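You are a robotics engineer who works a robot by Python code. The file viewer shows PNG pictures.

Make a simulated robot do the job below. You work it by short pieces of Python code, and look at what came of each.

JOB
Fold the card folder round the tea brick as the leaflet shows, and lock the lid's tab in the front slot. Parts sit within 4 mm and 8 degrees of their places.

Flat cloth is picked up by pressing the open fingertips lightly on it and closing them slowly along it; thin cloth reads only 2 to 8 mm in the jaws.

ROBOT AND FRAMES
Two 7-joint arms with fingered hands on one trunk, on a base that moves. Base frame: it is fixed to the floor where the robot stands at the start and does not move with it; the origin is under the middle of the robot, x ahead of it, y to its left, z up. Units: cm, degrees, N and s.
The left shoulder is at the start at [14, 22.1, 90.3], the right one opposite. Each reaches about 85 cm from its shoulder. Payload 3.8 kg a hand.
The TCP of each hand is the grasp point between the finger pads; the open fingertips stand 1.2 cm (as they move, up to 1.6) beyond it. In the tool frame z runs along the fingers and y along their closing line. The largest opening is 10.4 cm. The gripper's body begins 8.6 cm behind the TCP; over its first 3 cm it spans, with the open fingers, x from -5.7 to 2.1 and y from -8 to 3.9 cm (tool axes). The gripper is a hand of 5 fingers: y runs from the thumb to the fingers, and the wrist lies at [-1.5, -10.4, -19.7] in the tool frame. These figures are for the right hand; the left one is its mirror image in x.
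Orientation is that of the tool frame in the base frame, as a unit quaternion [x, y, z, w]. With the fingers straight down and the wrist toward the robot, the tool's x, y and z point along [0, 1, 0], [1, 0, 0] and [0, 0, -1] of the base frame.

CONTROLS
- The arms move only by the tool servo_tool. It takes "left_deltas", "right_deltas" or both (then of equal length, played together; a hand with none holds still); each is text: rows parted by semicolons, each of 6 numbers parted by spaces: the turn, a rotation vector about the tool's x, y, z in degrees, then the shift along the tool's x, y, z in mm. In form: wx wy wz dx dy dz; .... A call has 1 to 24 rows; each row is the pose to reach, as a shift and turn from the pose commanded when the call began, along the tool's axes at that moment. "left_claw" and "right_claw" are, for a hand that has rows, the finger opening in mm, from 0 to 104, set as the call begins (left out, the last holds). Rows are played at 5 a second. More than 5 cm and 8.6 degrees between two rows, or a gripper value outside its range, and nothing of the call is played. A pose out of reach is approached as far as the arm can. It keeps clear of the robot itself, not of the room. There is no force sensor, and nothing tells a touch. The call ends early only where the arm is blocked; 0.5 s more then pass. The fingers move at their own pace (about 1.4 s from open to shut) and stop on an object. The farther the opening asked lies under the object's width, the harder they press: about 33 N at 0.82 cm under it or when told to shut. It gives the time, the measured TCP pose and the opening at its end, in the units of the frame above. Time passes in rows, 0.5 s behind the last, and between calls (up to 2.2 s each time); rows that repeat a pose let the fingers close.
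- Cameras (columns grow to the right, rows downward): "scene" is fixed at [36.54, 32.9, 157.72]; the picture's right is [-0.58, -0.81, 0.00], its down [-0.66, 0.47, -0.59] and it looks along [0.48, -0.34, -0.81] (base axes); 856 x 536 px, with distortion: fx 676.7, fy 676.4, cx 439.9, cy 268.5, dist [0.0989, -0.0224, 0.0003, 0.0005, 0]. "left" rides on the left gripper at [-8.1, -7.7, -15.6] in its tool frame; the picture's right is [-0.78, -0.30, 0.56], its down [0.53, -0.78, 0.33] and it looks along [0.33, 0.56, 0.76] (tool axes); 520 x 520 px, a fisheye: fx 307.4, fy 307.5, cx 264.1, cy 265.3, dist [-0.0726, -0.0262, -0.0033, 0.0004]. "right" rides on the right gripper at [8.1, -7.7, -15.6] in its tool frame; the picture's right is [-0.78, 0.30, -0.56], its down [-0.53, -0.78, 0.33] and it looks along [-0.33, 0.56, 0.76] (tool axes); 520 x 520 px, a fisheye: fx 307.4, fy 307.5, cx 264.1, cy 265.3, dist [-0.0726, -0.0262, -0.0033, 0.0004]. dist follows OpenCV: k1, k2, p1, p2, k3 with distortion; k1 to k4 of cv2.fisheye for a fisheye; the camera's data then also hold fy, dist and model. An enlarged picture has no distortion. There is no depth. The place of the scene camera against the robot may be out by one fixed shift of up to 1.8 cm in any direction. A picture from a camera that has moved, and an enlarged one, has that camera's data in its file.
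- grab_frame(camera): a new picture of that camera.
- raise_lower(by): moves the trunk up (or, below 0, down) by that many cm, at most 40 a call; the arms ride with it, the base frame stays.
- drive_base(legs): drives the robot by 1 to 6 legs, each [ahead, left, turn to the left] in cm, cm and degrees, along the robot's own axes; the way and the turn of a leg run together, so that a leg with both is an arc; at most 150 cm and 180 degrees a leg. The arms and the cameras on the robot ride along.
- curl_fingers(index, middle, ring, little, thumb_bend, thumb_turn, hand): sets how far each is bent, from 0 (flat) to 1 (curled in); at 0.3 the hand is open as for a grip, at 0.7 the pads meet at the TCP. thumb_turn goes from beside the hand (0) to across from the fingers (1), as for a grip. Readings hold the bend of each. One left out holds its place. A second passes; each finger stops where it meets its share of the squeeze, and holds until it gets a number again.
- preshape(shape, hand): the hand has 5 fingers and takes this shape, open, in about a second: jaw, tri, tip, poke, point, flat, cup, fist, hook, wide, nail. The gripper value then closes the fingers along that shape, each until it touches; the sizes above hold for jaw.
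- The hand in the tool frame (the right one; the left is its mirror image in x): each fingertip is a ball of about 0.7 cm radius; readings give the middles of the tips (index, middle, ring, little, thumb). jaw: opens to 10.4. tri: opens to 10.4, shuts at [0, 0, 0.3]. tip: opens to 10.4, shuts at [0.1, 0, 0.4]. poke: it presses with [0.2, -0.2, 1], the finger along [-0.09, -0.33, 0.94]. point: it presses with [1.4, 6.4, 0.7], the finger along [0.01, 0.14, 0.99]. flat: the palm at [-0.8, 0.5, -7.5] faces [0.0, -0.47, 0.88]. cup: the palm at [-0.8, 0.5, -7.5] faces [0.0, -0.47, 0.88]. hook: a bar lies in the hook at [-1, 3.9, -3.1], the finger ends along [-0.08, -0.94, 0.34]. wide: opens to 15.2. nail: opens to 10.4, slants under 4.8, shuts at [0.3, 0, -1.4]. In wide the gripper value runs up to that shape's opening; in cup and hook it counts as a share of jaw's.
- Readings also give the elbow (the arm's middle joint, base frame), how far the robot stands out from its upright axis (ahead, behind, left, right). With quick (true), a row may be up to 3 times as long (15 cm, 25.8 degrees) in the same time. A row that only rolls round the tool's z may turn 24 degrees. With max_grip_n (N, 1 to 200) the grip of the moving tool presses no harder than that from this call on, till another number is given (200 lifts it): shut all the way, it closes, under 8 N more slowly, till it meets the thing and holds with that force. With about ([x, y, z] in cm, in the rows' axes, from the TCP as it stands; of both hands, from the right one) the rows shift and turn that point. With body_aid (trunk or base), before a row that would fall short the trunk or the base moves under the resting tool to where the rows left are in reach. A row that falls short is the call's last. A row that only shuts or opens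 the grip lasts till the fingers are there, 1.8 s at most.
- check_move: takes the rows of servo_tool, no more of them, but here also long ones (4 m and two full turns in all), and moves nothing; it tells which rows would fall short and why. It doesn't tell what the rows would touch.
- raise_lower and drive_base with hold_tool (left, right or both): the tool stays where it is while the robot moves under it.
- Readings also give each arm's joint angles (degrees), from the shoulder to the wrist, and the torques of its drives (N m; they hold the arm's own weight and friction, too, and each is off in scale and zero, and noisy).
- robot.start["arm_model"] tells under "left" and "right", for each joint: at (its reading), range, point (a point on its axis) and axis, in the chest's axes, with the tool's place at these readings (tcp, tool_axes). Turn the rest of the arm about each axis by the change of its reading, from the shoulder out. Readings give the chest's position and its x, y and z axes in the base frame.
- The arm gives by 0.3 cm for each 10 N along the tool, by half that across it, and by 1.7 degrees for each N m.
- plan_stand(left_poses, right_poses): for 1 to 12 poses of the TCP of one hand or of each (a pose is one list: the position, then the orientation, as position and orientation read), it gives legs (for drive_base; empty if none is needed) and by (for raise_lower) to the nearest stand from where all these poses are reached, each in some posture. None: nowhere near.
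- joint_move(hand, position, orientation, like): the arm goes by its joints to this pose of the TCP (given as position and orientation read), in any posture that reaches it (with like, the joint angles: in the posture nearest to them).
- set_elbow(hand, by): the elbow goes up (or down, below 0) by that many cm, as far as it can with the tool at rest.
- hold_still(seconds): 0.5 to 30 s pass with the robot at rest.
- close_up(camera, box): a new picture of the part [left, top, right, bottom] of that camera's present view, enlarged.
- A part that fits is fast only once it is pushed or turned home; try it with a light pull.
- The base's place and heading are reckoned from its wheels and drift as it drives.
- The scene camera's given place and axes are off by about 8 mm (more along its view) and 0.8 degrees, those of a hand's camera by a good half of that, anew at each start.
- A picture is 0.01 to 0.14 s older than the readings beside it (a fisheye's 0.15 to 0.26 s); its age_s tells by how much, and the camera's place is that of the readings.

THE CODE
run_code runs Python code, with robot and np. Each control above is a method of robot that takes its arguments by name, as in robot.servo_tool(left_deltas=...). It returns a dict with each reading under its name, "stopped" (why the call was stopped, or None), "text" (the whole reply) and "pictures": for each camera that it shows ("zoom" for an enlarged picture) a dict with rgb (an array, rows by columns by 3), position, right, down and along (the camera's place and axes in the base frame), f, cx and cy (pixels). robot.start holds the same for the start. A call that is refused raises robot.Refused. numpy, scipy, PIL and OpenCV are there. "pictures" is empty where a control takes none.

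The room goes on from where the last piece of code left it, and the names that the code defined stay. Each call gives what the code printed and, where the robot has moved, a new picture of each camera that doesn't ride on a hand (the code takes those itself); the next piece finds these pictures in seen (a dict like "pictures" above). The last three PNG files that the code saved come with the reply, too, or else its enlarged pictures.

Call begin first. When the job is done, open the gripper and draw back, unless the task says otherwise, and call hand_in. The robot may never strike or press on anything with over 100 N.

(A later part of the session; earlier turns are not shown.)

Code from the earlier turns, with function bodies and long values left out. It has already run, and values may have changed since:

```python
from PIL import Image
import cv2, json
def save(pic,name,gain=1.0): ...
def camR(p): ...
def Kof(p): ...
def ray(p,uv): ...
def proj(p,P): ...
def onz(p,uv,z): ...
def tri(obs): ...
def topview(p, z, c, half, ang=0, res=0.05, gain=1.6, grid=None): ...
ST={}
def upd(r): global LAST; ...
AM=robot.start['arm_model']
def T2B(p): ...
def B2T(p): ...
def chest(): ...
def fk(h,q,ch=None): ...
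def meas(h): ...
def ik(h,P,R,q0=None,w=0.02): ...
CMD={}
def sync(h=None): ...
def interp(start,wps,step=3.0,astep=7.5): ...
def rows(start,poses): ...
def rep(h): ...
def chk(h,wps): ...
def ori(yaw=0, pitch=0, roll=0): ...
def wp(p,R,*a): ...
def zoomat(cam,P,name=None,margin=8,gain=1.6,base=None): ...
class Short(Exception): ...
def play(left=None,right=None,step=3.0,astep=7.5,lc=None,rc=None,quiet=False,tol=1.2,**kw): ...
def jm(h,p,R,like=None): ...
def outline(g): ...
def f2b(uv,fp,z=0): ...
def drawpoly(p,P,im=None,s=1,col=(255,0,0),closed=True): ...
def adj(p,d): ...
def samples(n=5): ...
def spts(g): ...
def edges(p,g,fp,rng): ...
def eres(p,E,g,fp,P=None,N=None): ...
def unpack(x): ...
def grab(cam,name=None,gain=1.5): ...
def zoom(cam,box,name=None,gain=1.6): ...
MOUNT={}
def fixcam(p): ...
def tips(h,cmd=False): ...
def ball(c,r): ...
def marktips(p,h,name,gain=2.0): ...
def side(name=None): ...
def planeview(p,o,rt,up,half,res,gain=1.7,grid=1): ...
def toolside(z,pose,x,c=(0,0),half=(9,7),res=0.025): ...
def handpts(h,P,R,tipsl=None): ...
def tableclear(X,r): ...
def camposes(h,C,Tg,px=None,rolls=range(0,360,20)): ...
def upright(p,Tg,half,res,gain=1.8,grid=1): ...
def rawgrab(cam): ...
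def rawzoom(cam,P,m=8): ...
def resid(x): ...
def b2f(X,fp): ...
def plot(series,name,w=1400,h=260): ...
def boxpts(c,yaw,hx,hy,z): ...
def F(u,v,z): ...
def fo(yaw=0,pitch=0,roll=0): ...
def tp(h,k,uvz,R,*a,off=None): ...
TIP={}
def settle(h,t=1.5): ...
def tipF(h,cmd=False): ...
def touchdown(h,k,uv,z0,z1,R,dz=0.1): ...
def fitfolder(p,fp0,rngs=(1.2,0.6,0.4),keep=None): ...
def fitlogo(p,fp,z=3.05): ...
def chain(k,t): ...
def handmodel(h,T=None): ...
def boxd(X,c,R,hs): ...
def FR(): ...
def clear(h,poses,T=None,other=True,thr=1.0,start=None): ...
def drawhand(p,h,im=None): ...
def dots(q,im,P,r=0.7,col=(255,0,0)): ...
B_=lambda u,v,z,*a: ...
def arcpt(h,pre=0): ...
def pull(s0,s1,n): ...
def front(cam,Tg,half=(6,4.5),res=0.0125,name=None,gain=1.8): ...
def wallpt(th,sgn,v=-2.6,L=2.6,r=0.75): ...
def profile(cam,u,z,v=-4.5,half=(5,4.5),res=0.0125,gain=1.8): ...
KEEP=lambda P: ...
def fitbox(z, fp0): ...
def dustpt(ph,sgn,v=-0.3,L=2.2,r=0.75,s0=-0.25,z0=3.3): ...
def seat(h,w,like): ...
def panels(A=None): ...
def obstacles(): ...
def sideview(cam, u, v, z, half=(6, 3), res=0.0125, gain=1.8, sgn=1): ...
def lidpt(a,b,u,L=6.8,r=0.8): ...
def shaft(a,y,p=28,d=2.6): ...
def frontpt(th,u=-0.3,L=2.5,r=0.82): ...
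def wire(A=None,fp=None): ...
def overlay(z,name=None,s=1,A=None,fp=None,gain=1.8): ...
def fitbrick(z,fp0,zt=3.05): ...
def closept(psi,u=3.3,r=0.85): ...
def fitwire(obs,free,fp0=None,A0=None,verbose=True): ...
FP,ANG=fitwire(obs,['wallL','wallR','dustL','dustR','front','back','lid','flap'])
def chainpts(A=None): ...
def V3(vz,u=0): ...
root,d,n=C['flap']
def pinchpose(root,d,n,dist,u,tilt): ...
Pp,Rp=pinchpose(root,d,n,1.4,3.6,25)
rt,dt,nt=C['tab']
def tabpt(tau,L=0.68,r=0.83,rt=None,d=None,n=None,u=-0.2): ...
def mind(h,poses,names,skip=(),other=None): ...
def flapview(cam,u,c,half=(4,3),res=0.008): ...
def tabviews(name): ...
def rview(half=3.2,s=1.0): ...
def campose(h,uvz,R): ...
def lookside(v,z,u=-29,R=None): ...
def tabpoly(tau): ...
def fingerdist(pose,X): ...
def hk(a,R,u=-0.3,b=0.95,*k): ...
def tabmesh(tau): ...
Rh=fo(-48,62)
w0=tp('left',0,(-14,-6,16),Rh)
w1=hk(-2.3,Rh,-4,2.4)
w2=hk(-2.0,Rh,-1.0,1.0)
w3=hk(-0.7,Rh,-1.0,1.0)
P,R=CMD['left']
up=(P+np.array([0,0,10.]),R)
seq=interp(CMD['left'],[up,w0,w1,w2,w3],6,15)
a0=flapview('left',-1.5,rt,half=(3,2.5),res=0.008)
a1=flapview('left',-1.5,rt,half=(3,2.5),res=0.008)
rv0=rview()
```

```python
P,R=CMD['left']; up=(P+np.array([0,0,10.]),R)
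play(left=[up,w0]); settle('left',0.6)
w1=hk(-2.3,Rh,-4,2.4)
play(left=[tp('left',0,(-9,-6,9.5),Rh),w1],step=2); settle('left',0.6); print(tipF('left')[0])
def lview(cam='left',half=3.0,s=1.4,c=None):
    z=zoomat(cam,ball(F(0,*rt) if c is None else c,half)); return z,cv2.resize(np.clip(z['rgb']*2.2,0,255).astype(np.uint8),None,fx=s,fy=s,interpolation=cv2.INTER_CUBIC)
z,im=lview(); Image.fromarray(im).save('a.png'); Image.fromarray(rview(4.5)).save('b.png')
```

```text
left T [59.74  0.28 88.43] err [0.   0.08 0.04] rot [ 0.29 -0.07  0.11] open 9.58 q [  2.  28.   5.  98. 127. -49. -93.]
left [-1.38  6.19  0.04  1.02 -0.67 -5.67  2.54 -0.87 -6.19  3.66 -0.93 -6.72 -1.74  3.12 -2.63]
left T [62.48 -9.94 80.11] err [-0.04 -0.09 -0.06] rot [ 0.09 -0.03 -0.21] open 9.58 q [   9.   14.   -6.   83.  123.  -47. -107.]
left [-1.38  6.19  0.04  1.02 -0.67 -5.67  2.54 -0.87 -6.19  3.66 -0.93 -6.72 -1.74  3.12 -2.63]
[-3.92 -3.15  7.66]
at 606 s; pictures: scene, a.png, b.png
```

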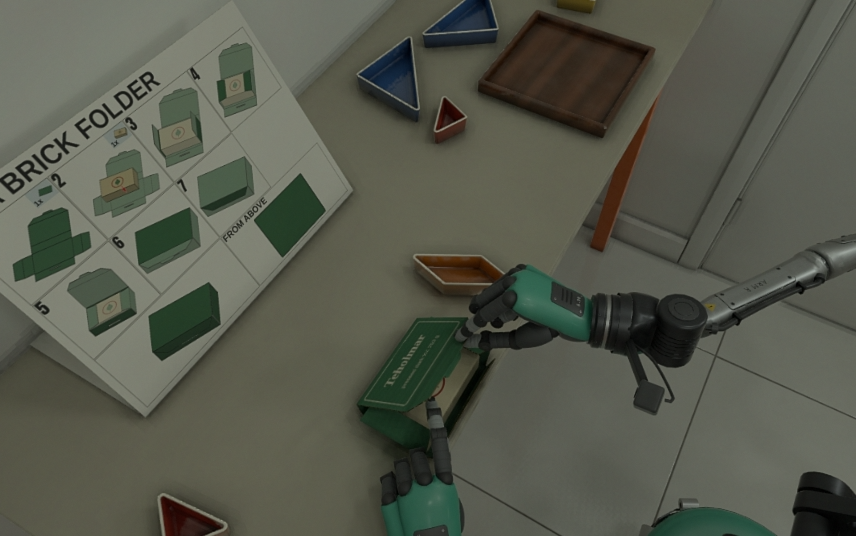

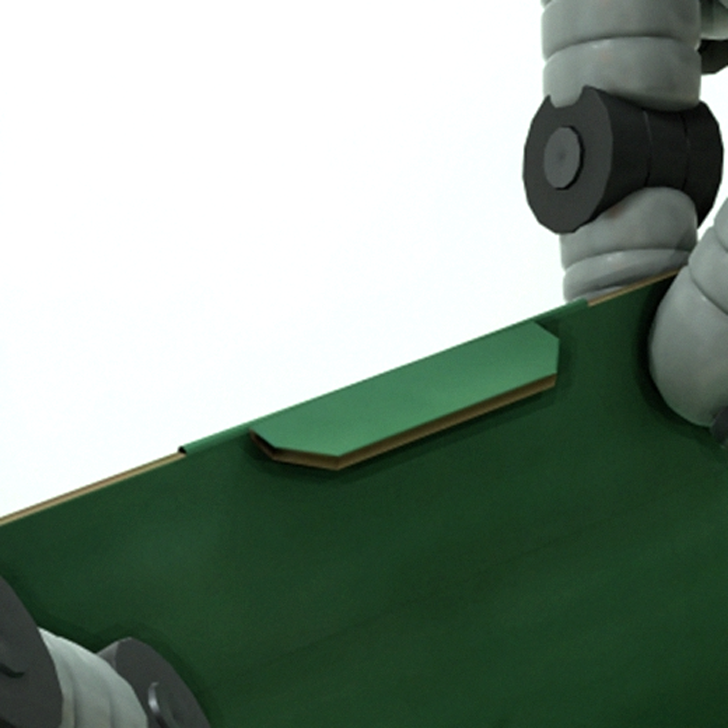

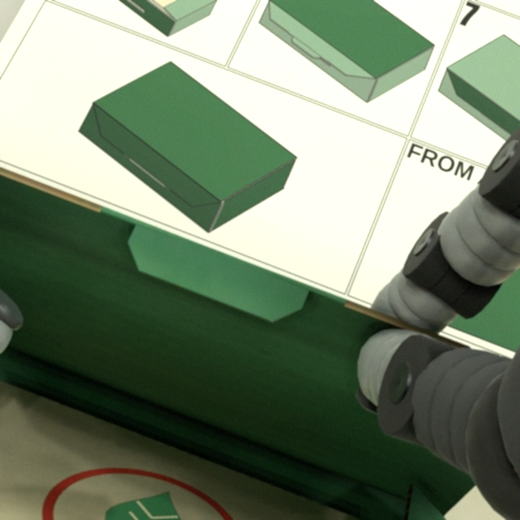

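```python
def tabview(cam='left',res=0.005):
    z=zoomat(cam,ball(F(0,*rt),2.6)); c=b2f(z['position'],FP)[0]; w=c[1:]-rt; w/=np.linalg.norm(w); e=np.array([w[1],-w[0]]); e*=np.sign(e@d)
    im=planeview(z,F(0,*rt),FR()[:,0],V3(e),(3,1.0),res,2.2,grid=0.5); ang=np.degrees(np.arctan2(w@n,w@d))
    g=im[:,int(3.2/res):int(3.9/res)].mean(1).astype(float); top=np.argmax(g[:,2]<170)
    g=g[:,1]; dg=g[6:]-g[:-6]; k=top+10+np.argmin(dg[top+10:])+3
    print('view',round(ang,1),'top',round(1-top*res,3),'tip edge',round(1-k*res,3),'diff',round((k-top)*res,3),'tau~',round(ang+np.degrees(np.arcsin(np.clip((k-top)*res/0.85,-1,1))),1)); return im
i0=tabview()
play(left=[hk(-2.2,Rh,-2.2,1.5),hk(-1.9,Rh,-1.0,1.05)],step=0.8); settle('left',0.5); print(tipF('left')[0], F(0,0,0)*0)
i1=tabview(); r1=rview(3.5)
Image.fromarray(np.vstack([i0,i1])).save('a.png'); Image.fromarray(r1).save('b.png')
```

```text
view 66.3 top -0.07 tip edge -0.62 diff 0.55 tau~ 106.6
left T [ 63.12 -12.89  81.36] err [ 0.02 -0.03 -0.08] rot [ 0.22  0.15 -0.2 ] open 9.58 q [  10.   12.   -8.   85.  120.  -44. -105.]
left [-1.38  6.19  0.04  1.02 -0.67 -5.67  2.54 -0.87 -6.19  3.66 -0.93 -6.72 -1.74  3.12 -2.63]
[-0.99 -2.42  8.88] [0. 0. 0.]
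view 63.7 top -0.06 tip edge -0.64 diff 0.58 tau~ 106.7
at 608 s; pictures: scene, a.png, b.png
```

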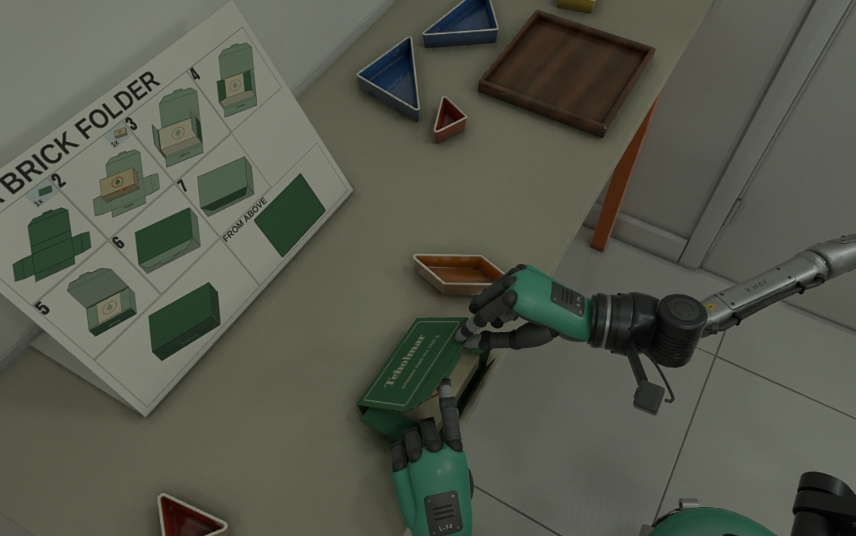

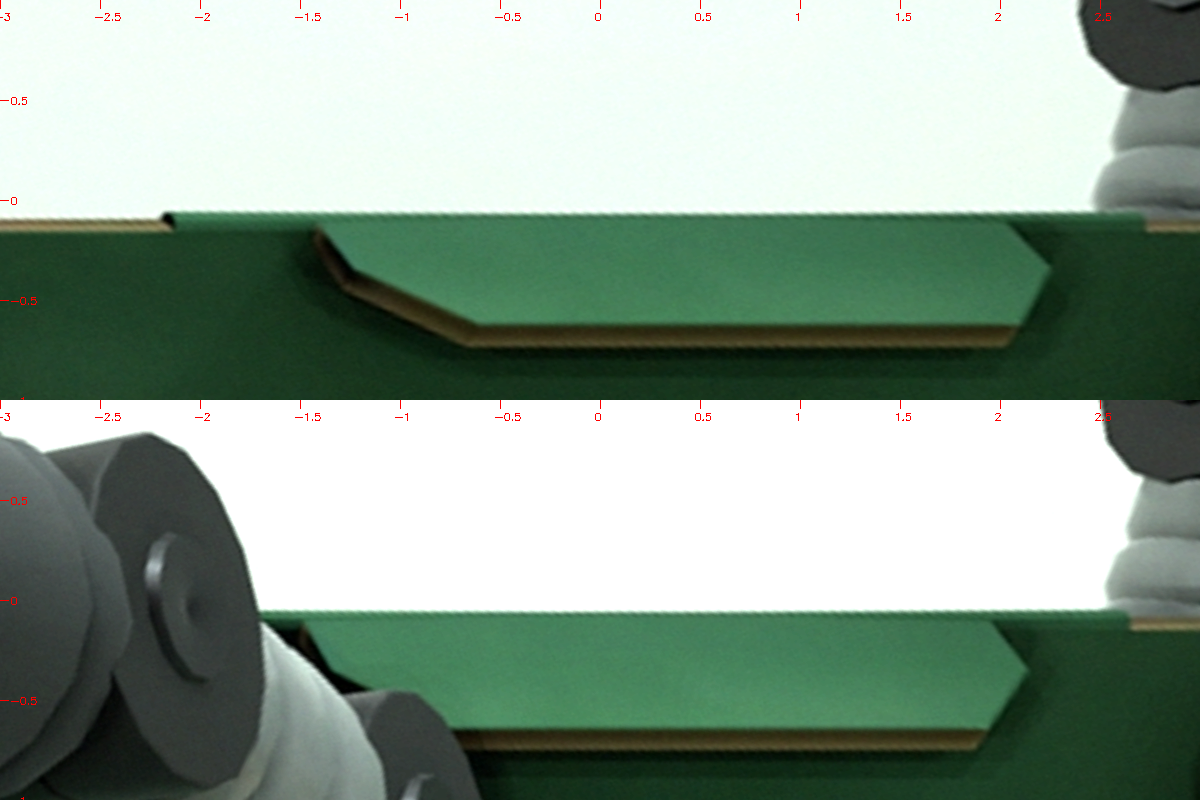

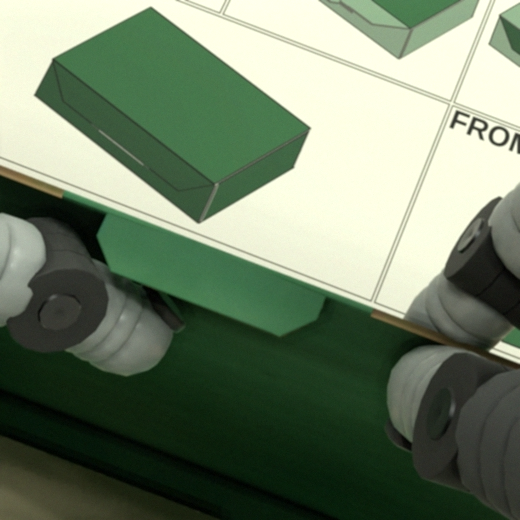

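```python
ims=[]
for a in(-1.4,-1.15,-0.95):
    play(left=[hk(a,Rh,-0.9,1.05)],quiet=True); print(a,end=' '); ims.append(tabview())
Image.fromarray(np.vstack(ims)).save('a.png'); Image.fromarray(rview(3.5)).save('b.png')
```

```text
-1.4 view 62.3 top 0.045 tip edge -0.54 diff 0.585 tau~ 105.8
-1.15 view 61.7 top 0.015 tip edge -0.325 diff 0.34 tau~ 85.3
-0.95 view 61.3 top -0.035 tip edge -0.19 diff 0.155 tau~ 71.8
at 610 s; pictures: scene, a.png, b.png
```

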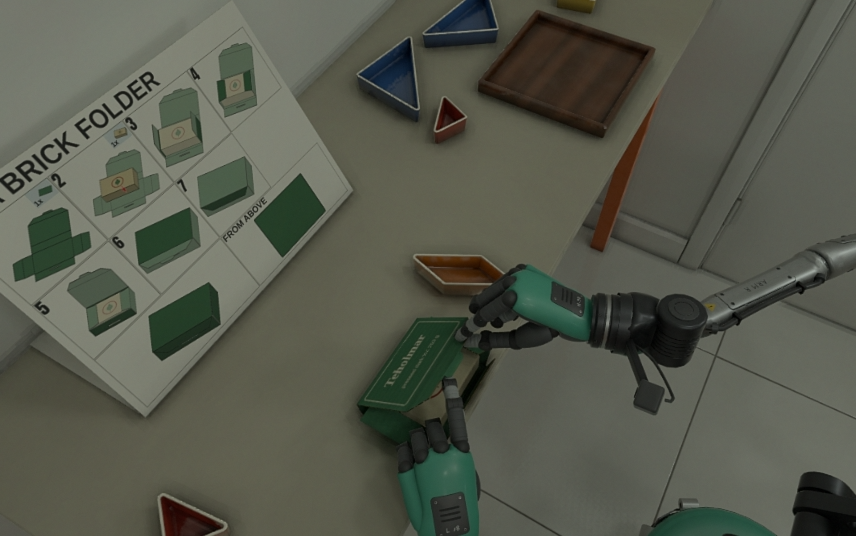

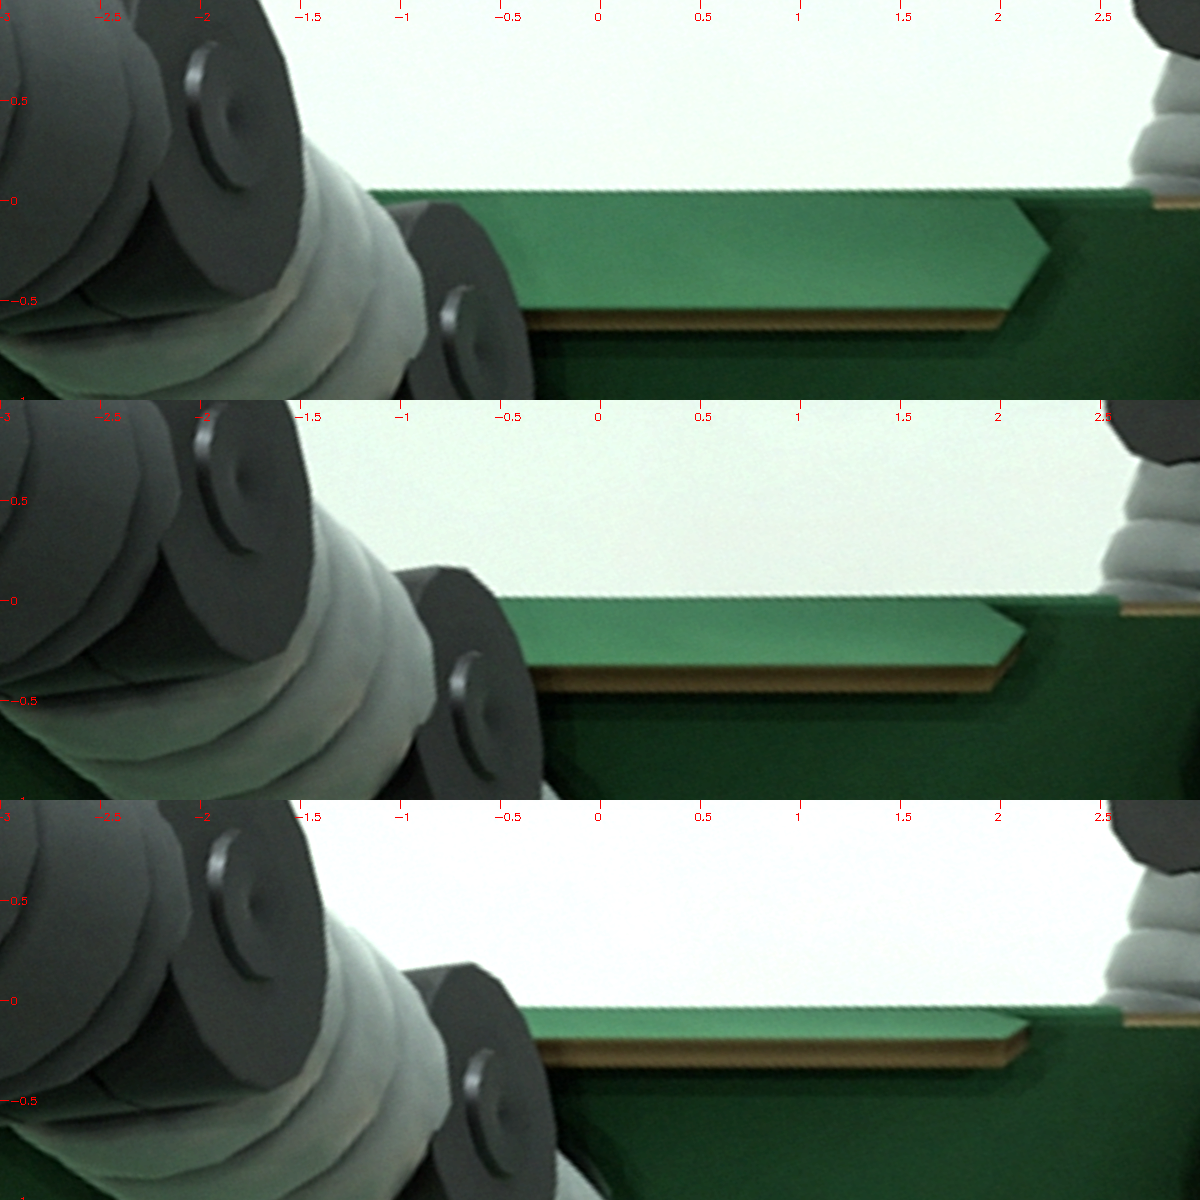

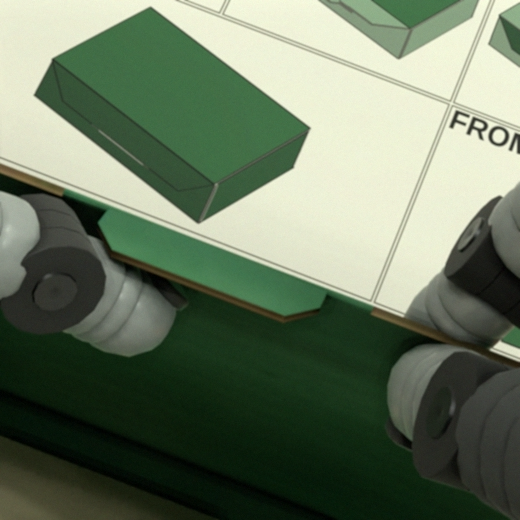

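```python
play(left=[hk(-1.7,Rh,-0.9,1.05)],quiet=True); im=tabview(); Image.fromarray(im).save('a.png')
```

```text
view 63.2 top -0.12 tip edge -0.37 diff 0.25 tau~ 80.3
at 611 s; pictures: scene, a.png
```

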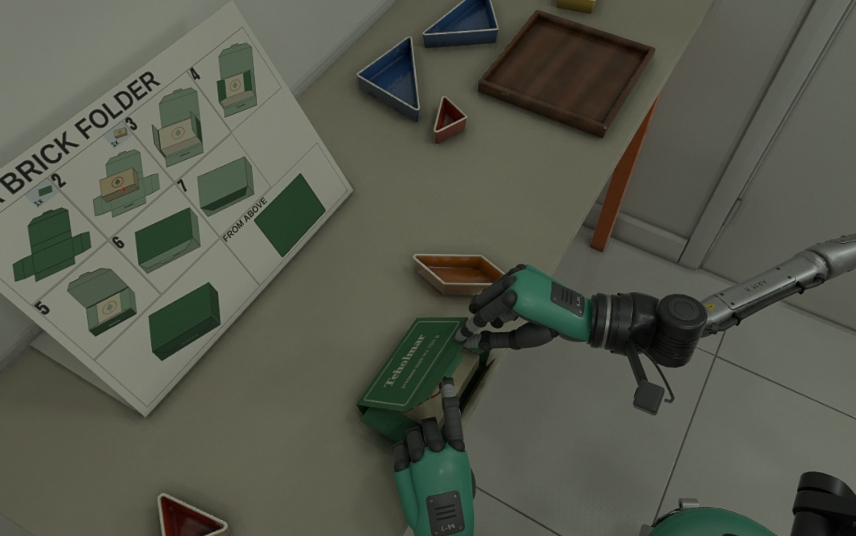

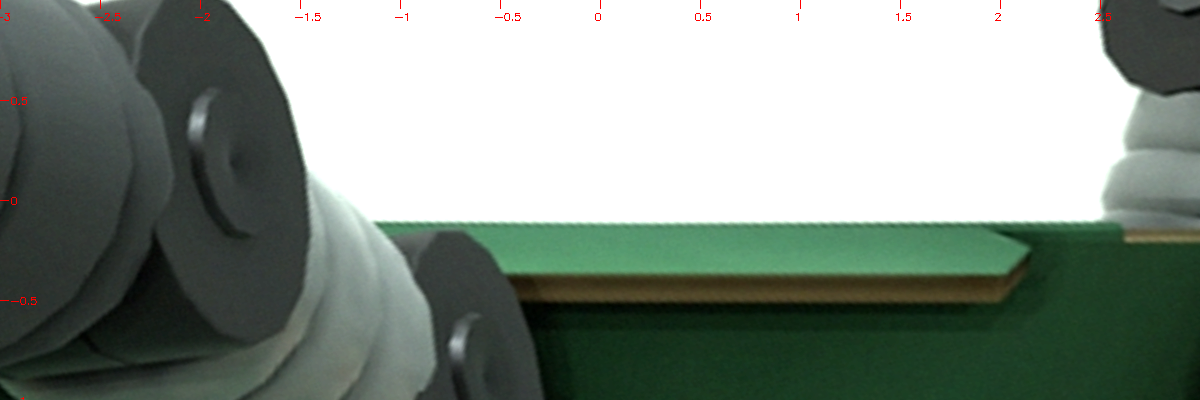

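```python
settle('left',1.5); print(tipF('left')[0]); im=tabview(); Image.fromarray(im).save('a.png')
```

```text
left [-1.44  6.15  0.01  1.02 -0.67 -5.67  2.54 -0.87 -6.19  3.66 -0.93 -6.72 -1.74  3.12 -2.63]
[-0.81 -2.8   9.05]
view 63.1 top -0.015 tip edge -0.27 diff 0.255 tau~ 80.6
at 612 s; pictures: scene, a.png
```

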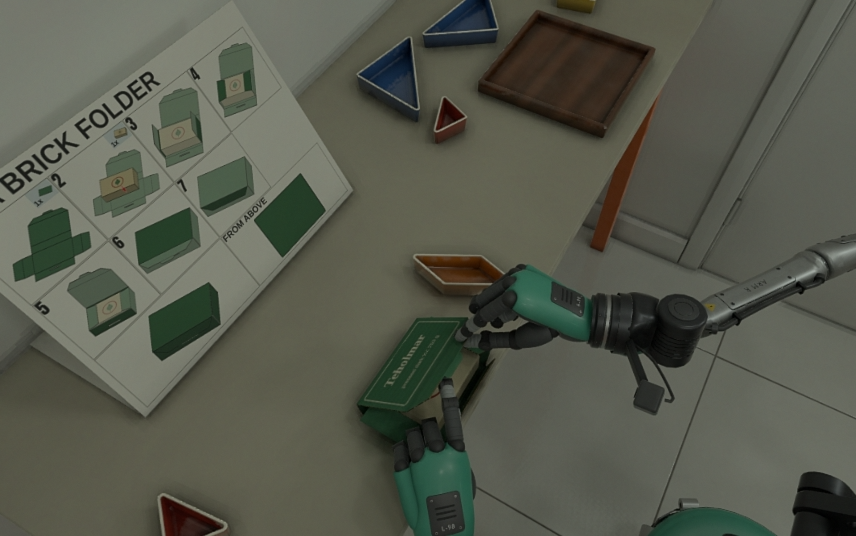

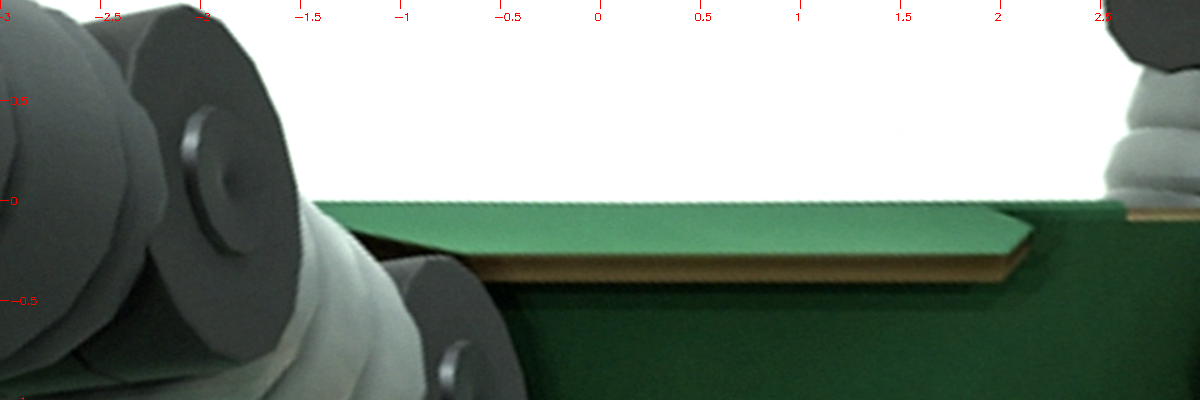

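```python
play(left=[hk(-1.9,Rh,-1.2,2.2),hk(1.4,Rh,-1.0,2.2),hk(1.4,Rh,-0.9,0.8)],step=1.0); settle('left',0.8)
ims=[]
for a in(1.0,0.85,0.72):
    play(left=[hk(a,Rh,-0.9,0.8)],quiet=True); upd(robot.hold_still(seconds=0.5)); print(a,end=' '); ims.append(tabview())
Image.fromarray(np.vstack(ims)).save('a.png'); Image.fromarray(rview(3.5)).save('b.png')
```

```text
left T [ 60.85 -13.02  83.96] err [-0.05 -0.09  0.09] rot [-0.11 -0.2   0.04] open 9.62 q [   5.   15.   -8.   95.  119.  -40. -101.]
left [-1.44  6.15  0.01  1.02 -0.67 -5.67  2.54 -0.87 -6.19  3.66 -0.93 -6.72 -1.74  3.12 -2.63]
1.0 view 56.2 top 0.585 tip edge -0.17 diff 0.755 tau~ 118.8
0.85 view 56.5 top -0.105 tip edge -0.47 diff 0.365 tau~ 82.0
0.72 view 56.8 top 0.15 tip edge -0.16 diff 0.31 tau~ 78.2
at 618 s; pictures: scene, a.png, b.png
```

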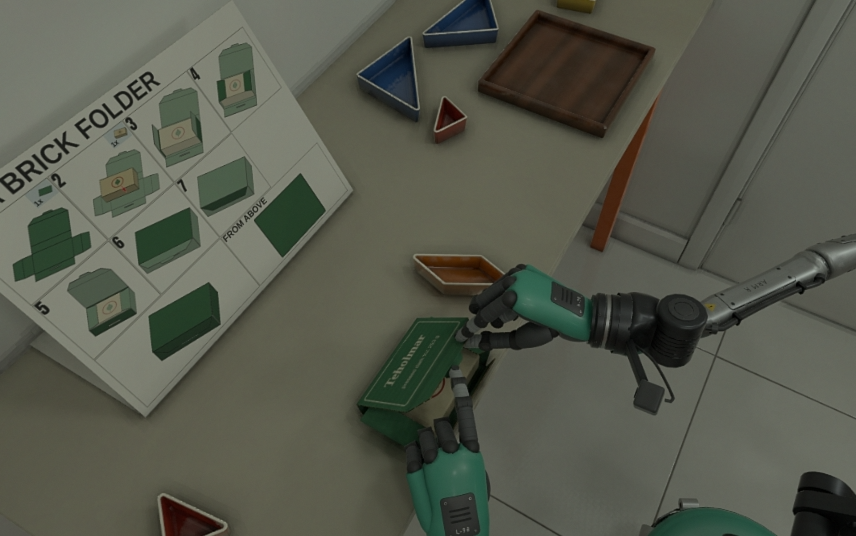

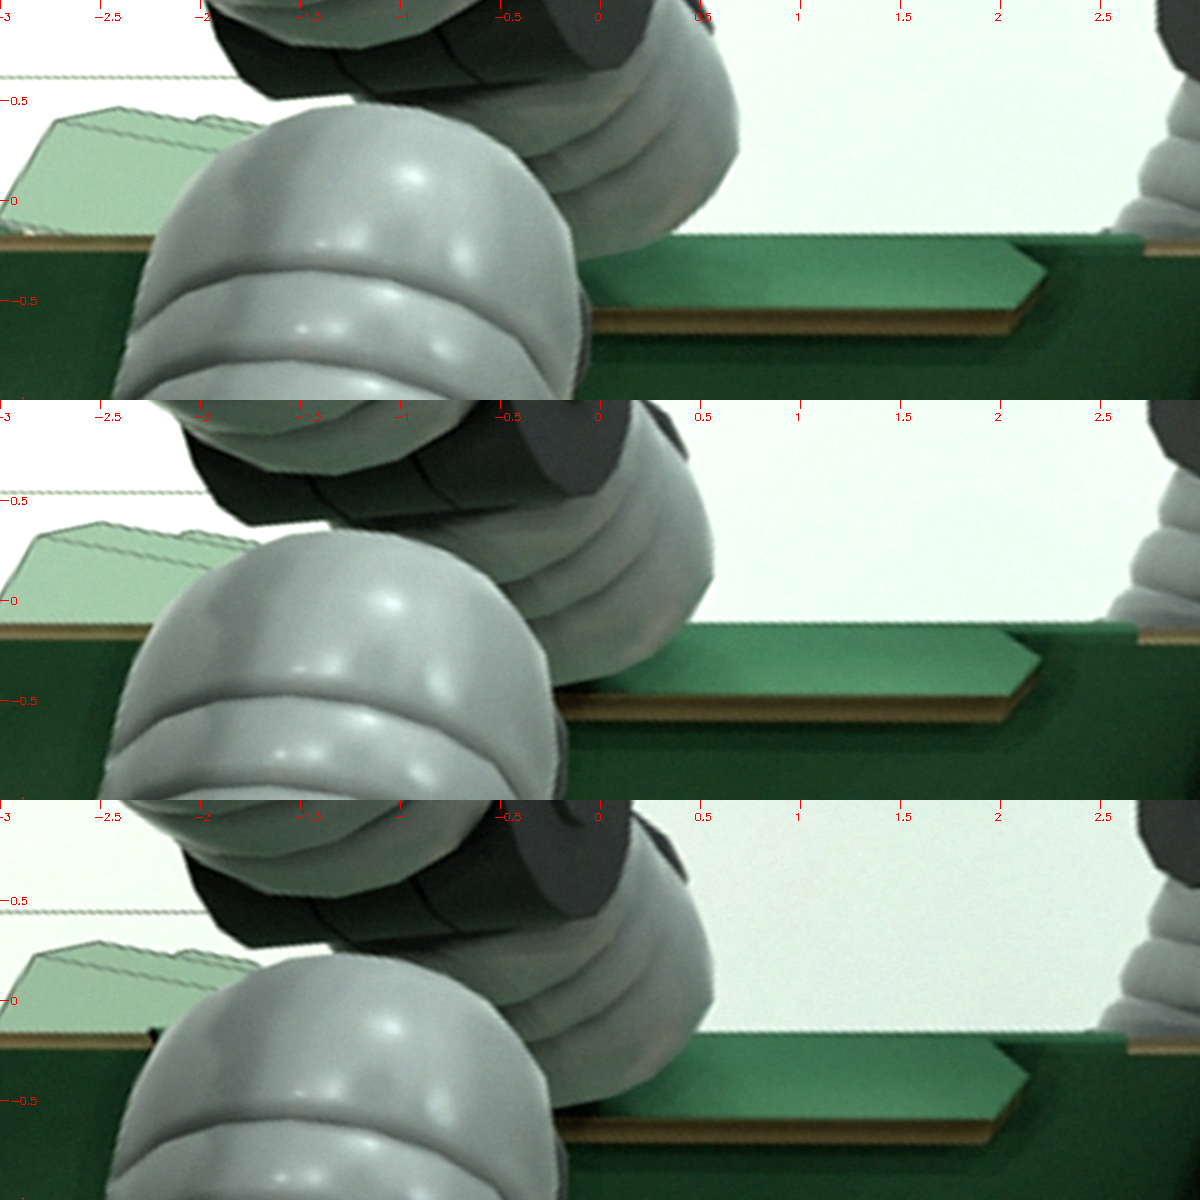

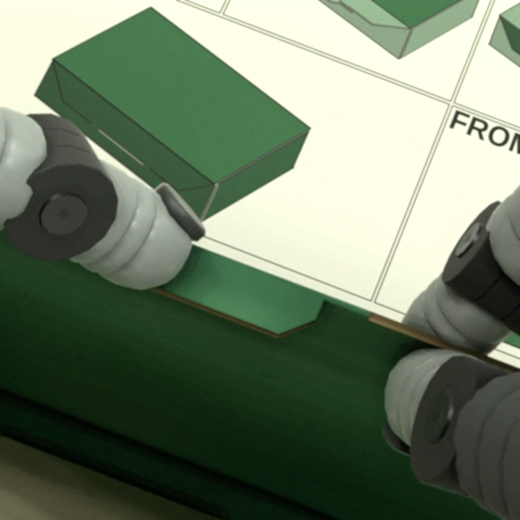

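```python
def tabview(cam='left',res=0.005):
    z=zoomat(cam,ball(F(0,*rt),2.6)); c=b2f(z['position'],FP)[0]; w=c[1:]-rt; w/=np.linalg.norm(w); e=np.array([w[1],-w[0]]); e*=np.sign(e@d)
    im=planeview(z,F(0,*rt),FR()[:,0],V3(e),(3,1.0),res,2.2,grid=0.5); ang=np.degrees(np.arctan2(w@n,w@d))
    g=im[:,int(4.1/res):int(4.7/res)].mean(1).astype(float); top=30+np.argmax(g[30:,2]<170)
    g=g[:,1]; dg=g[6:]-g[:-6]; k=top+10+np.argmin(dg[top+10:])+3; tau=ang+np.degrees(np.arcsin(np.clip((k-top)*res/0.85,-1,1)))
    print('view',round(ang,1),'top',round(1-top*res,3),'diff',round((k-top)*res,3),'tau~',round(tau,1)); return im,tau
a=0.72; im,tau=tabview()
while tau<99 and a>0.35:
    a-=0.06; play(left=[hk(a,Rh,-0.9,0.8)],quiet=True); upd(robot.hold_still(seconds=0.5)); print(round(a,2),end=' '); im,tau=tabview()
play(left=[hk(1.2,Rh,-0.9,0.8)],quiet=True); upd(robot.hold_still(seconds=0.8)); im2,tau=tabview()
Image.fromarray(np.vstack([im,im2])).save('a.png')
```

```text
view 56.8 top -0.16 diff 0.43 tau~ 87.2
0.66 view 57.0 top -0.115 diff 0.505 tau~ 93.5
0.6 view 57.2 top -0.13 diff 0.515 tau~ 94.5
0.54 view 57.2 top -0.13 diff 0.525 tau~ 95.4
0.48 view 57.4 top -0.12 diff 0.625 tau~ 104.8
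view 55.8 top -0.17 diff 0.51 tau~ 92.7
at 624 s; pictures: scene, a.png
```

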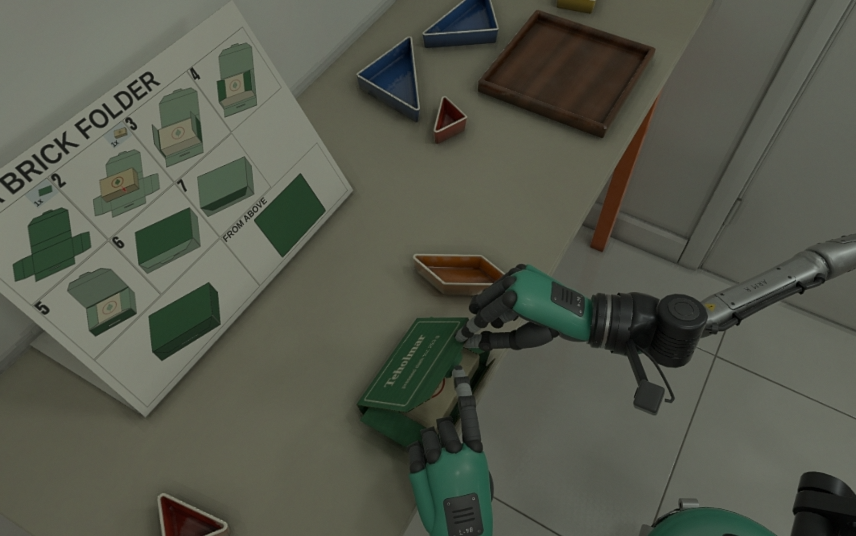

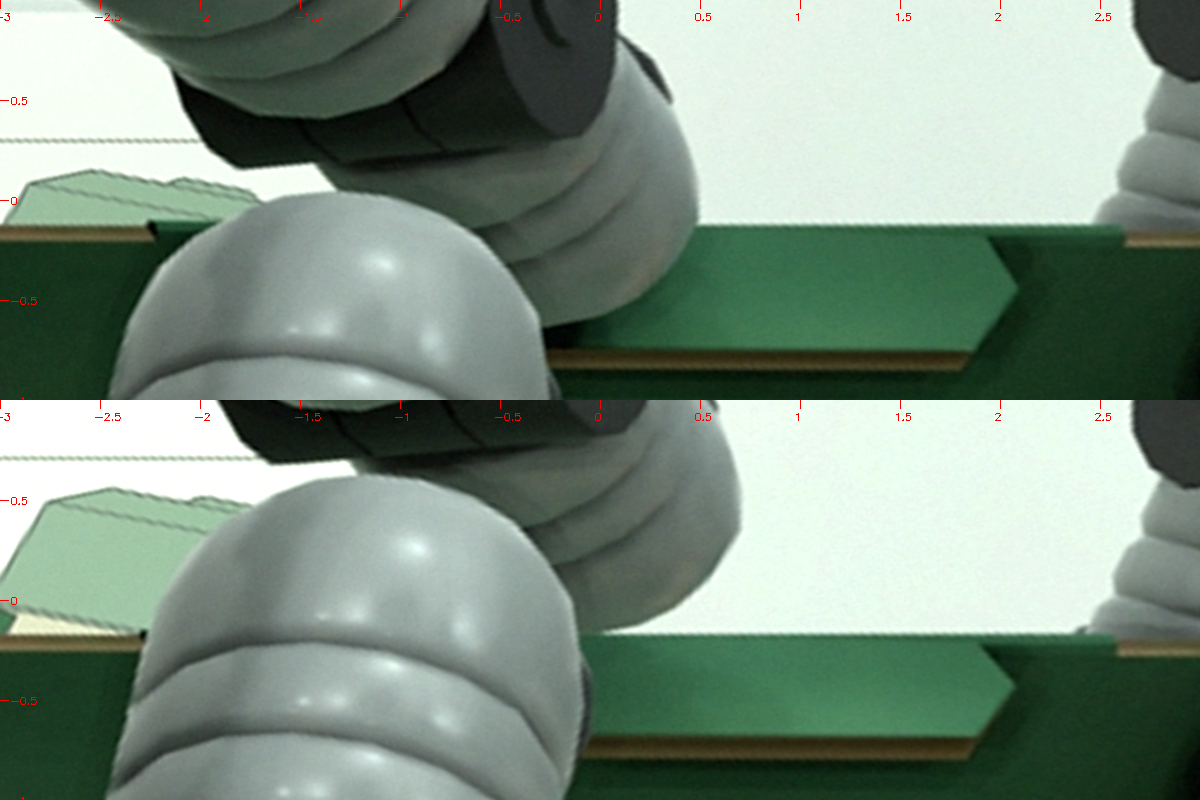

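```python
ANG['tab']=93
play(left=[hk(3,Rh,-3,0.8),tp('left',0,(-8,-6,16),Rh)])
print('tilt',np.degrees(np.arcsin(-Rp[:,2]@FR()[:,0])))
def flappt(th,u=2.0,r=0.8,L=None):
    t=np.radians(th); L=1.95-0.4*max(th,0)/110 if L is None else L; c=root+d*(L*np.cos(t)+r*np.sin(t))+n*(L*np.sin(t)-r*np.cos(t)); return (u,*c)
To=np.array(TIP['right']); To[0]=[0.04,2.3,0.44]; To[4]=[0.05,-2.43,0.27]
A0=dict(ANG)
for tilt in(50,60,70,80):
  for dist,u in((-1.7,5.8),(-2.2,5.7)):
    w=pinchpose(root,d,n,dist,u,tilt); print(tilt,dist,ik('right',*w)[0].round(),round(ik('right',*w)[1],2))
    ANG['flap']=110; clear('right',[w],start=w,T=TIP['right'],thr=0.8); ANG['flap']=A0['flap']; clear('right',[w],start=w,T=To,thr=0.8)
```

```text
left T [59.8  -5.97 88.45] err [ 0.1  -0.15 -0.02] rot [-0.06 -0.09 -0.06] open 9.6 q [  2.  24.  -1. 102. 122. -42. -92.]
tilt 24.999999999999996
50 -1.7 [ 19.  25. -30.  93. -33.  11.  92.] 0.0
right clearance {('lid', 'i2'): 0.54, ('lid', 'i3'): -0.17, ('lid', 'i3T'): -0.39, ('lid', 't3'): 0.2, ('lid', 't3T'): -0.13, ('flap', 'i3'): 0.72, ('flap', 't2'): 0.01, ('flap', 't3'): 0.01, ('flap', 't3T'): 0.56}
right clearance {}
50 -2.2 [ 20.  24. -30.  91. -32.  12.  91.] 0.0
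right clearance {('lid', 'i2'): 0.49, ('lid', 'i3'): -0.18, ('lid', 'i3T'): -0.4, ('lid', 't3'): 0.21, ('lid', 't3T'): -0.12, ('flap', 't2'): -0.09, ('flap', 't3'): 0.13}
right clearance {}
60 -1.7 [ 23.  25. -31.  84. -24.  24.  90.] 0.0
right clearance {('lid', 'i2'): 0.64, ('lid', 'i3'): -0.17, ('lid', 'i3T'): -0.39, ('lid', 't3'): 0.2, ('lid', 't3T'): -0.13, ('flap', 't2'): 0.18, ('flap', 't3'): 0.14, ('flap', 't3T'): 0.58}
right clearance {}
60 -2.2 [ 24.  25. -31.  82. -23.  25.  90.] 0.0
right clearance {('lid', 'i2'): 0.58, ('lid', 'i3'): -0.18, ('lid', 'i3T'): -0.4, ('lid', 't3'): 0.21, ('lid', 't3T'): -0.12, ('flap', 't2'): 0.14, ('flap', 't3'): 0.33}
right clearance {}
70 -1.7 [ 28.  24. -34.  73. -18.  38.  91.] 0.0
right clearance {('lid', 'i2'): 0.74, ('lid', 'i3'): -0.17, ('lid', 'i3T'): -0.39, ('lid', 't3'): 0.21, ('lid', 't3T'): -0.13, ('flap', 't2'): 0.33, ('flap', 't3'): 0.27, ('flap', 't3T'): 0.6}
right clearance {}
70 -2.2 [ 29.  23. -34.  71. -18.  39.  91.] 0.0
right clearance {('lid', 'i2'): 0.67, ('lid', 'i3'): -0.18, ('lid', 'i3T'): -0.4, ('lid', 't3'): 0.22, ('lid', 't3T'): -0.11, ('flap', 't2'): 0.36, ('flap', 't3'): 0.52}
right clearance {}
80 -1.7 [ 35.  21. -36.  59. -15.  53.  94.] 0.0
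right clearance {('table', 'flange'): 0.37, ('table', 'wrist'): -1.57, ('dish', 'flange'): -0.64, ('lid', 'i3'): -0.17, ('lid', 'i3T'): -0.39, ('lid', 't3'): 0.21, ('lid', 't3T'): -0.12, ('flap', 't2'): 0.47, ('flap', 't3'): 0.38, ('flap', 't3T'): 0.62}
right clearance {('table', 'flange'): 0.37, ('table', 'wrist'): -1.57, ('dish', 'flange'): -0.64}
80 -2.2 [ 36.  20. -36.  57. -15.  54.  94.] 0.0
right clearance {('table', 'flange'): 0.04, ('table', 'wrist'): -2.07, ('dish', 'palm'): 0.5, ('dish', 'flange'): -1.14, ('lid', 'i2'): 0.74, ('lid', 'i3'): -0.18, ('lid', 'i3T'): -0.4, ('lid', 't3'): 0.22, ('lid', 't3T'): -0.11, ('flap', 't2'): 0.57, ('flap', 't3'): 0.69}
right clearance {('table', 'flange'): 0.04, ('table', 'wrist'): -2.07, ('dish', 'palm'): 0.5, ('dish', 'flange'): -1.14}
at 625 s; pictures: scene
```

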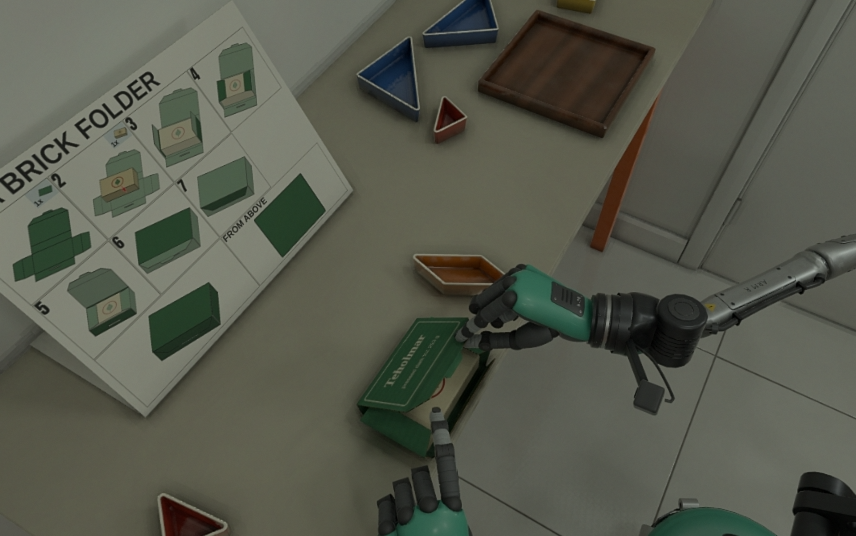

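```python
play(right=[CMD['right']],rc=32); settle('right',0.8)
Pl,Rl=pinchpose(root,d,n,-2.2,5.75,62); P0,R0=CMD['right']
path=[(P0-R0[:,2]*3.5,R0,1.5),(Pl-Rl[:,2]*4.5+V3(d)*1.0,Rl),(Pl-Rl[:,2]*3,Rl),(Pl,Rl,1.0)]
clear('right',path,thr=1.5)
play(right=path); settle('right',0.6); print(tipF('right'))
Image.fromarray(np.clip(grab('right')['rgb']*1.6,0,255).astype(np.uint8)).save('b.png')
z=zoomat('scene',ball(F(0,-1,6),10)); overlay(z,'a.png',1)
```

```text
right T [ 63.56 -20.97  88.69] err [-0.04 -0.09 -0.04] rot [-0.18  0.13  0.09] open 3.17 q [ 32.  36. -57. 112. -42. -39.  98.]
right [-0.05  2.33  0.34 -0.82 -0.37 -4.66 -2.48 -0.75 -5.62 -3.57 -0.83 -6.22 -0.02 -2.36  0.33]
right clearance {('flap', 't3T'): 1.45, ('lid', 't3T'): 1.45, ('dustR', 't2'): 1.19, ('dustR', 't3'): 1.24, ('dustR', 't3T'): 1.17}
right T [ 66.4  -22.99  86.18] err [-0.07  0.17  0.09] rot [ 0.13 -0.18 -0.14] open 3.17 q [ 18.  11. -14.  80. -55.  36. 109.]
right [-0.05  2.33  0.34 -0.82 -0.37 -4.66 -2.48 -0.75 -5.62 -3.57 -0.83 -6.22 -0.02 -2.36  0.33]
[[ 5.73  1.78  9.84]
 [10.5  -1.28  8.95]
 [12.12 -0.79  7.98]
 [13.17 -0.34  7.46]
 [ 5.71 -1.39  6.38]]
at 631 s; pictures: scene, b.png, a.png
```

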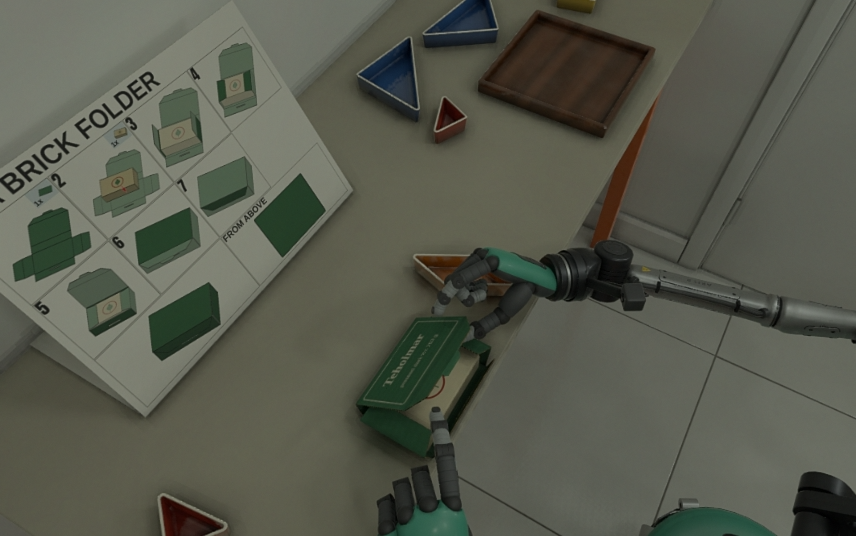

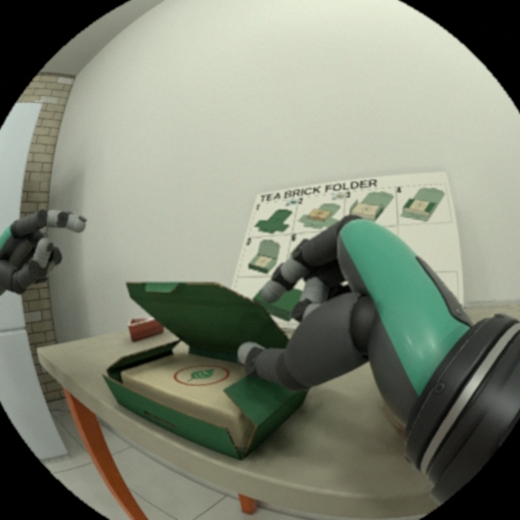

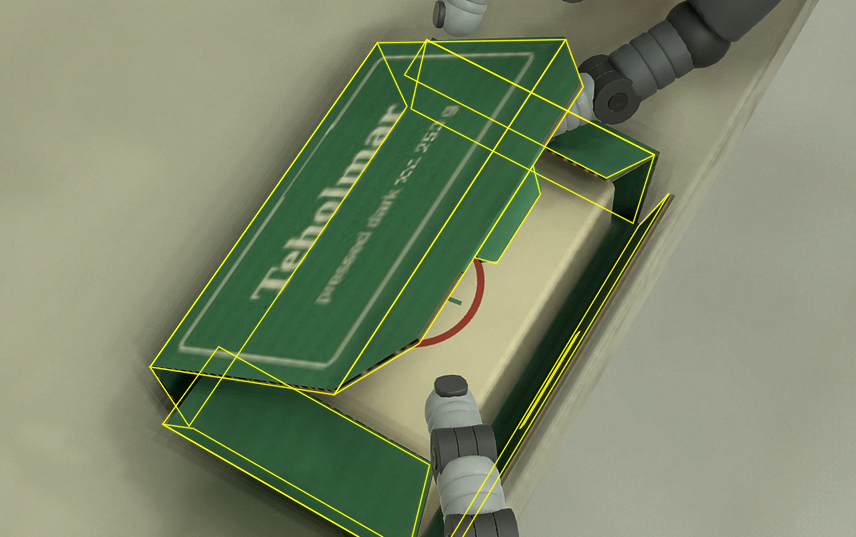

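```python
play(right=[CMD['right']],rc=0); settle('right',0.8); print(tipF('right')[[0,4]])
Rb=fo(-45,25)
path=[tp('left',0,(-3,-3,16.5),Rb),tp('left',0,flappt(-25,2.0),Rb),tp('left',0,flappt(-6,2.0),Rb,0.6)]
clear('left',path)
for th in(0,30,60,90,110):
    ANG['flap']=th; w=tp('left',0,flappt(th,2.0),Rb); print(th,np.round(flappt(th),2),end=' '); clear('left',[w],start=w,thr=0.8)
ANG['flap']=-1
seq=interp(CMD['left'],path+[tp('left',0,flappt(th,2.0),Rb) for th in(30,60,90,110)],6,15); print(robot.check_move(left_deltas=rows(CMD['left'],seq))['text'])
```

```text
right T [ 66.44 -22.97  86.13] err [-0.03  0.18  0.04] rot [ 0.13 -0.18 -0.14] open 0.02 q [ 19.  11. -14.  80. -55.  36. 109.]
right [ 0.29  0.61  0.39 -0.74 -0.34 -5.72 -2.52 -0.55 -6.45 -3.61 -0.6  -6.95  0.14 -0.57  0.32]
[[ 5.52  0.43  8.73]
 [ 5.64 -0.29  7.79]]
left clearance {('flap', 'i3T'): 0.29, ('flap', 'i3'): 0.55, ('tab', 'i3'): 0.63, ('tab', 'i3T'): 0.45}
0 [ 2.   -2.41 11.46] left clearance {('flap', 'i3'): 0.4, ('flap', 'i3T'): 0.14, ('tab', 'i3'): 0.49, ('tab', 'i3T'): 0.28}
30 [ 2.   -3.13 10.73] left clearance {('flap', 'i3'): 0.5, ('flap', 'i3T'): 0.11, ('tab', 'i3'): 0.61, ('tab', 'i3T'): 0.3}
60 [ 2.   -3.4   9.79] left clearance {('flap', 'i3'): 0.5, ('flap', 'i3T'): 0.08, ('tab', 'i3'): 0.69, ('tab', 'i3T'): 0.32}
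90 [ 2.   -3.19  8.89] left clearance {('flap', 'i3'): 0.38, ('flap', 'i3T'): 0.04, ('tab', 'i3'): 0.74, ('tab', 'i3T'): 0.35}
110 [ 2.   -2.83  8.42] left clearance {('lid', 'i3'): 0.72, ('flap', 'i3'): 0.25, ('flap', 'i3T'): 0.02, ('tab', 'i3'): 0.75, ('tab', 'i3T'): 0.37}
every row is in reach
left fingertips at the last pose, as now bent (base frame): [[65.9, 8.6, 86.3], [58.7, 14.0, 88.6], [58.9, 15.6, 89.0], [59.0, 16.8, 89.4], [62.1, 9.7, 87.5]]
at 634 s; pictures: scene
```

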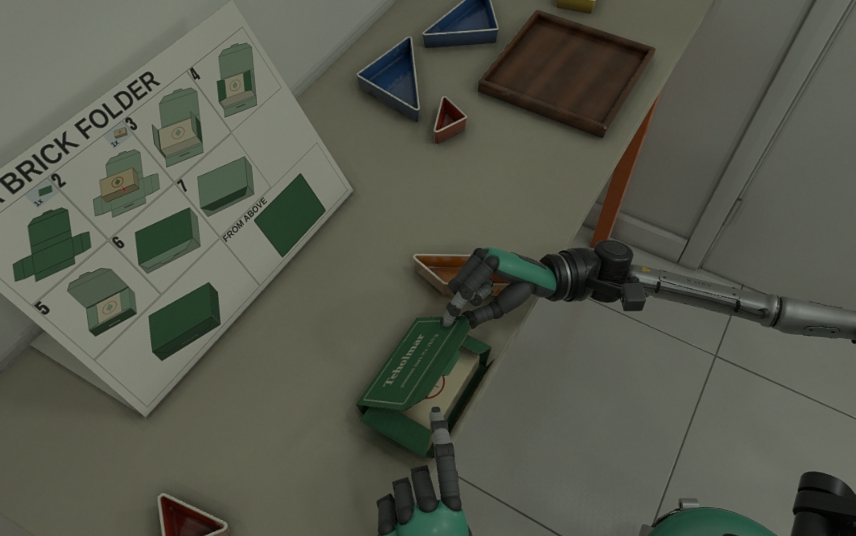

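```python
def flappt(th,u=2.6,r=0.78,L=None):
    t=np.radians(th); L=1.85-0.3*max(th,0)/110 if L is None else L; c=root+d*(L*np.cos(t)+r*np.sin(t))+n*(L*np.sin(t)-r*np.cos(t)); return (u,*c)
play(left=[tp('left',0,(-3,-3,16.5),Rb),tp('left',0,flappt(-25),Rb),tp('left',0,flappt(-8),Rb,0.6)]); settle('left',0.5)
play(left=[tp('left',0,flappt(th),Rb) for th in np.arange(0,66,6.5)]); upd(robot.hold_still(seconds=0.5))
ANG['flap']=65
z=zoomat('scene',ball(F(0,-1,6),10)); overlay(z,'a.png',1)
z=zoomat('right',ball(F(0,-2,7),7)); overlay(z,'b.png',1.6)
```

```text
left T [ 61.58 -14.82  86.69] err [ 0.13 -0.23 -0.1 ] rot [0.08 0.12 0.06] open 9.6 q [ 34.  42. -40. 111.  51. -40.  -2.]
left [-1.4   6.19  0.03  1.02 -0.67 -5.67  2.54 -0.87 -6.19  3.66 -0.93 -6.72 -1.74  3.12 -2.63]
left T [ 60.2  -14.69  85.01] err [ 0.07 -0.12  0.07] rot [-0.14 -0.03  0.11] open 0.0 q [ 31.  43. -40. 112.  49. -37.  -2.]
at 639 s; pictures: scene, a.png, b.png
```

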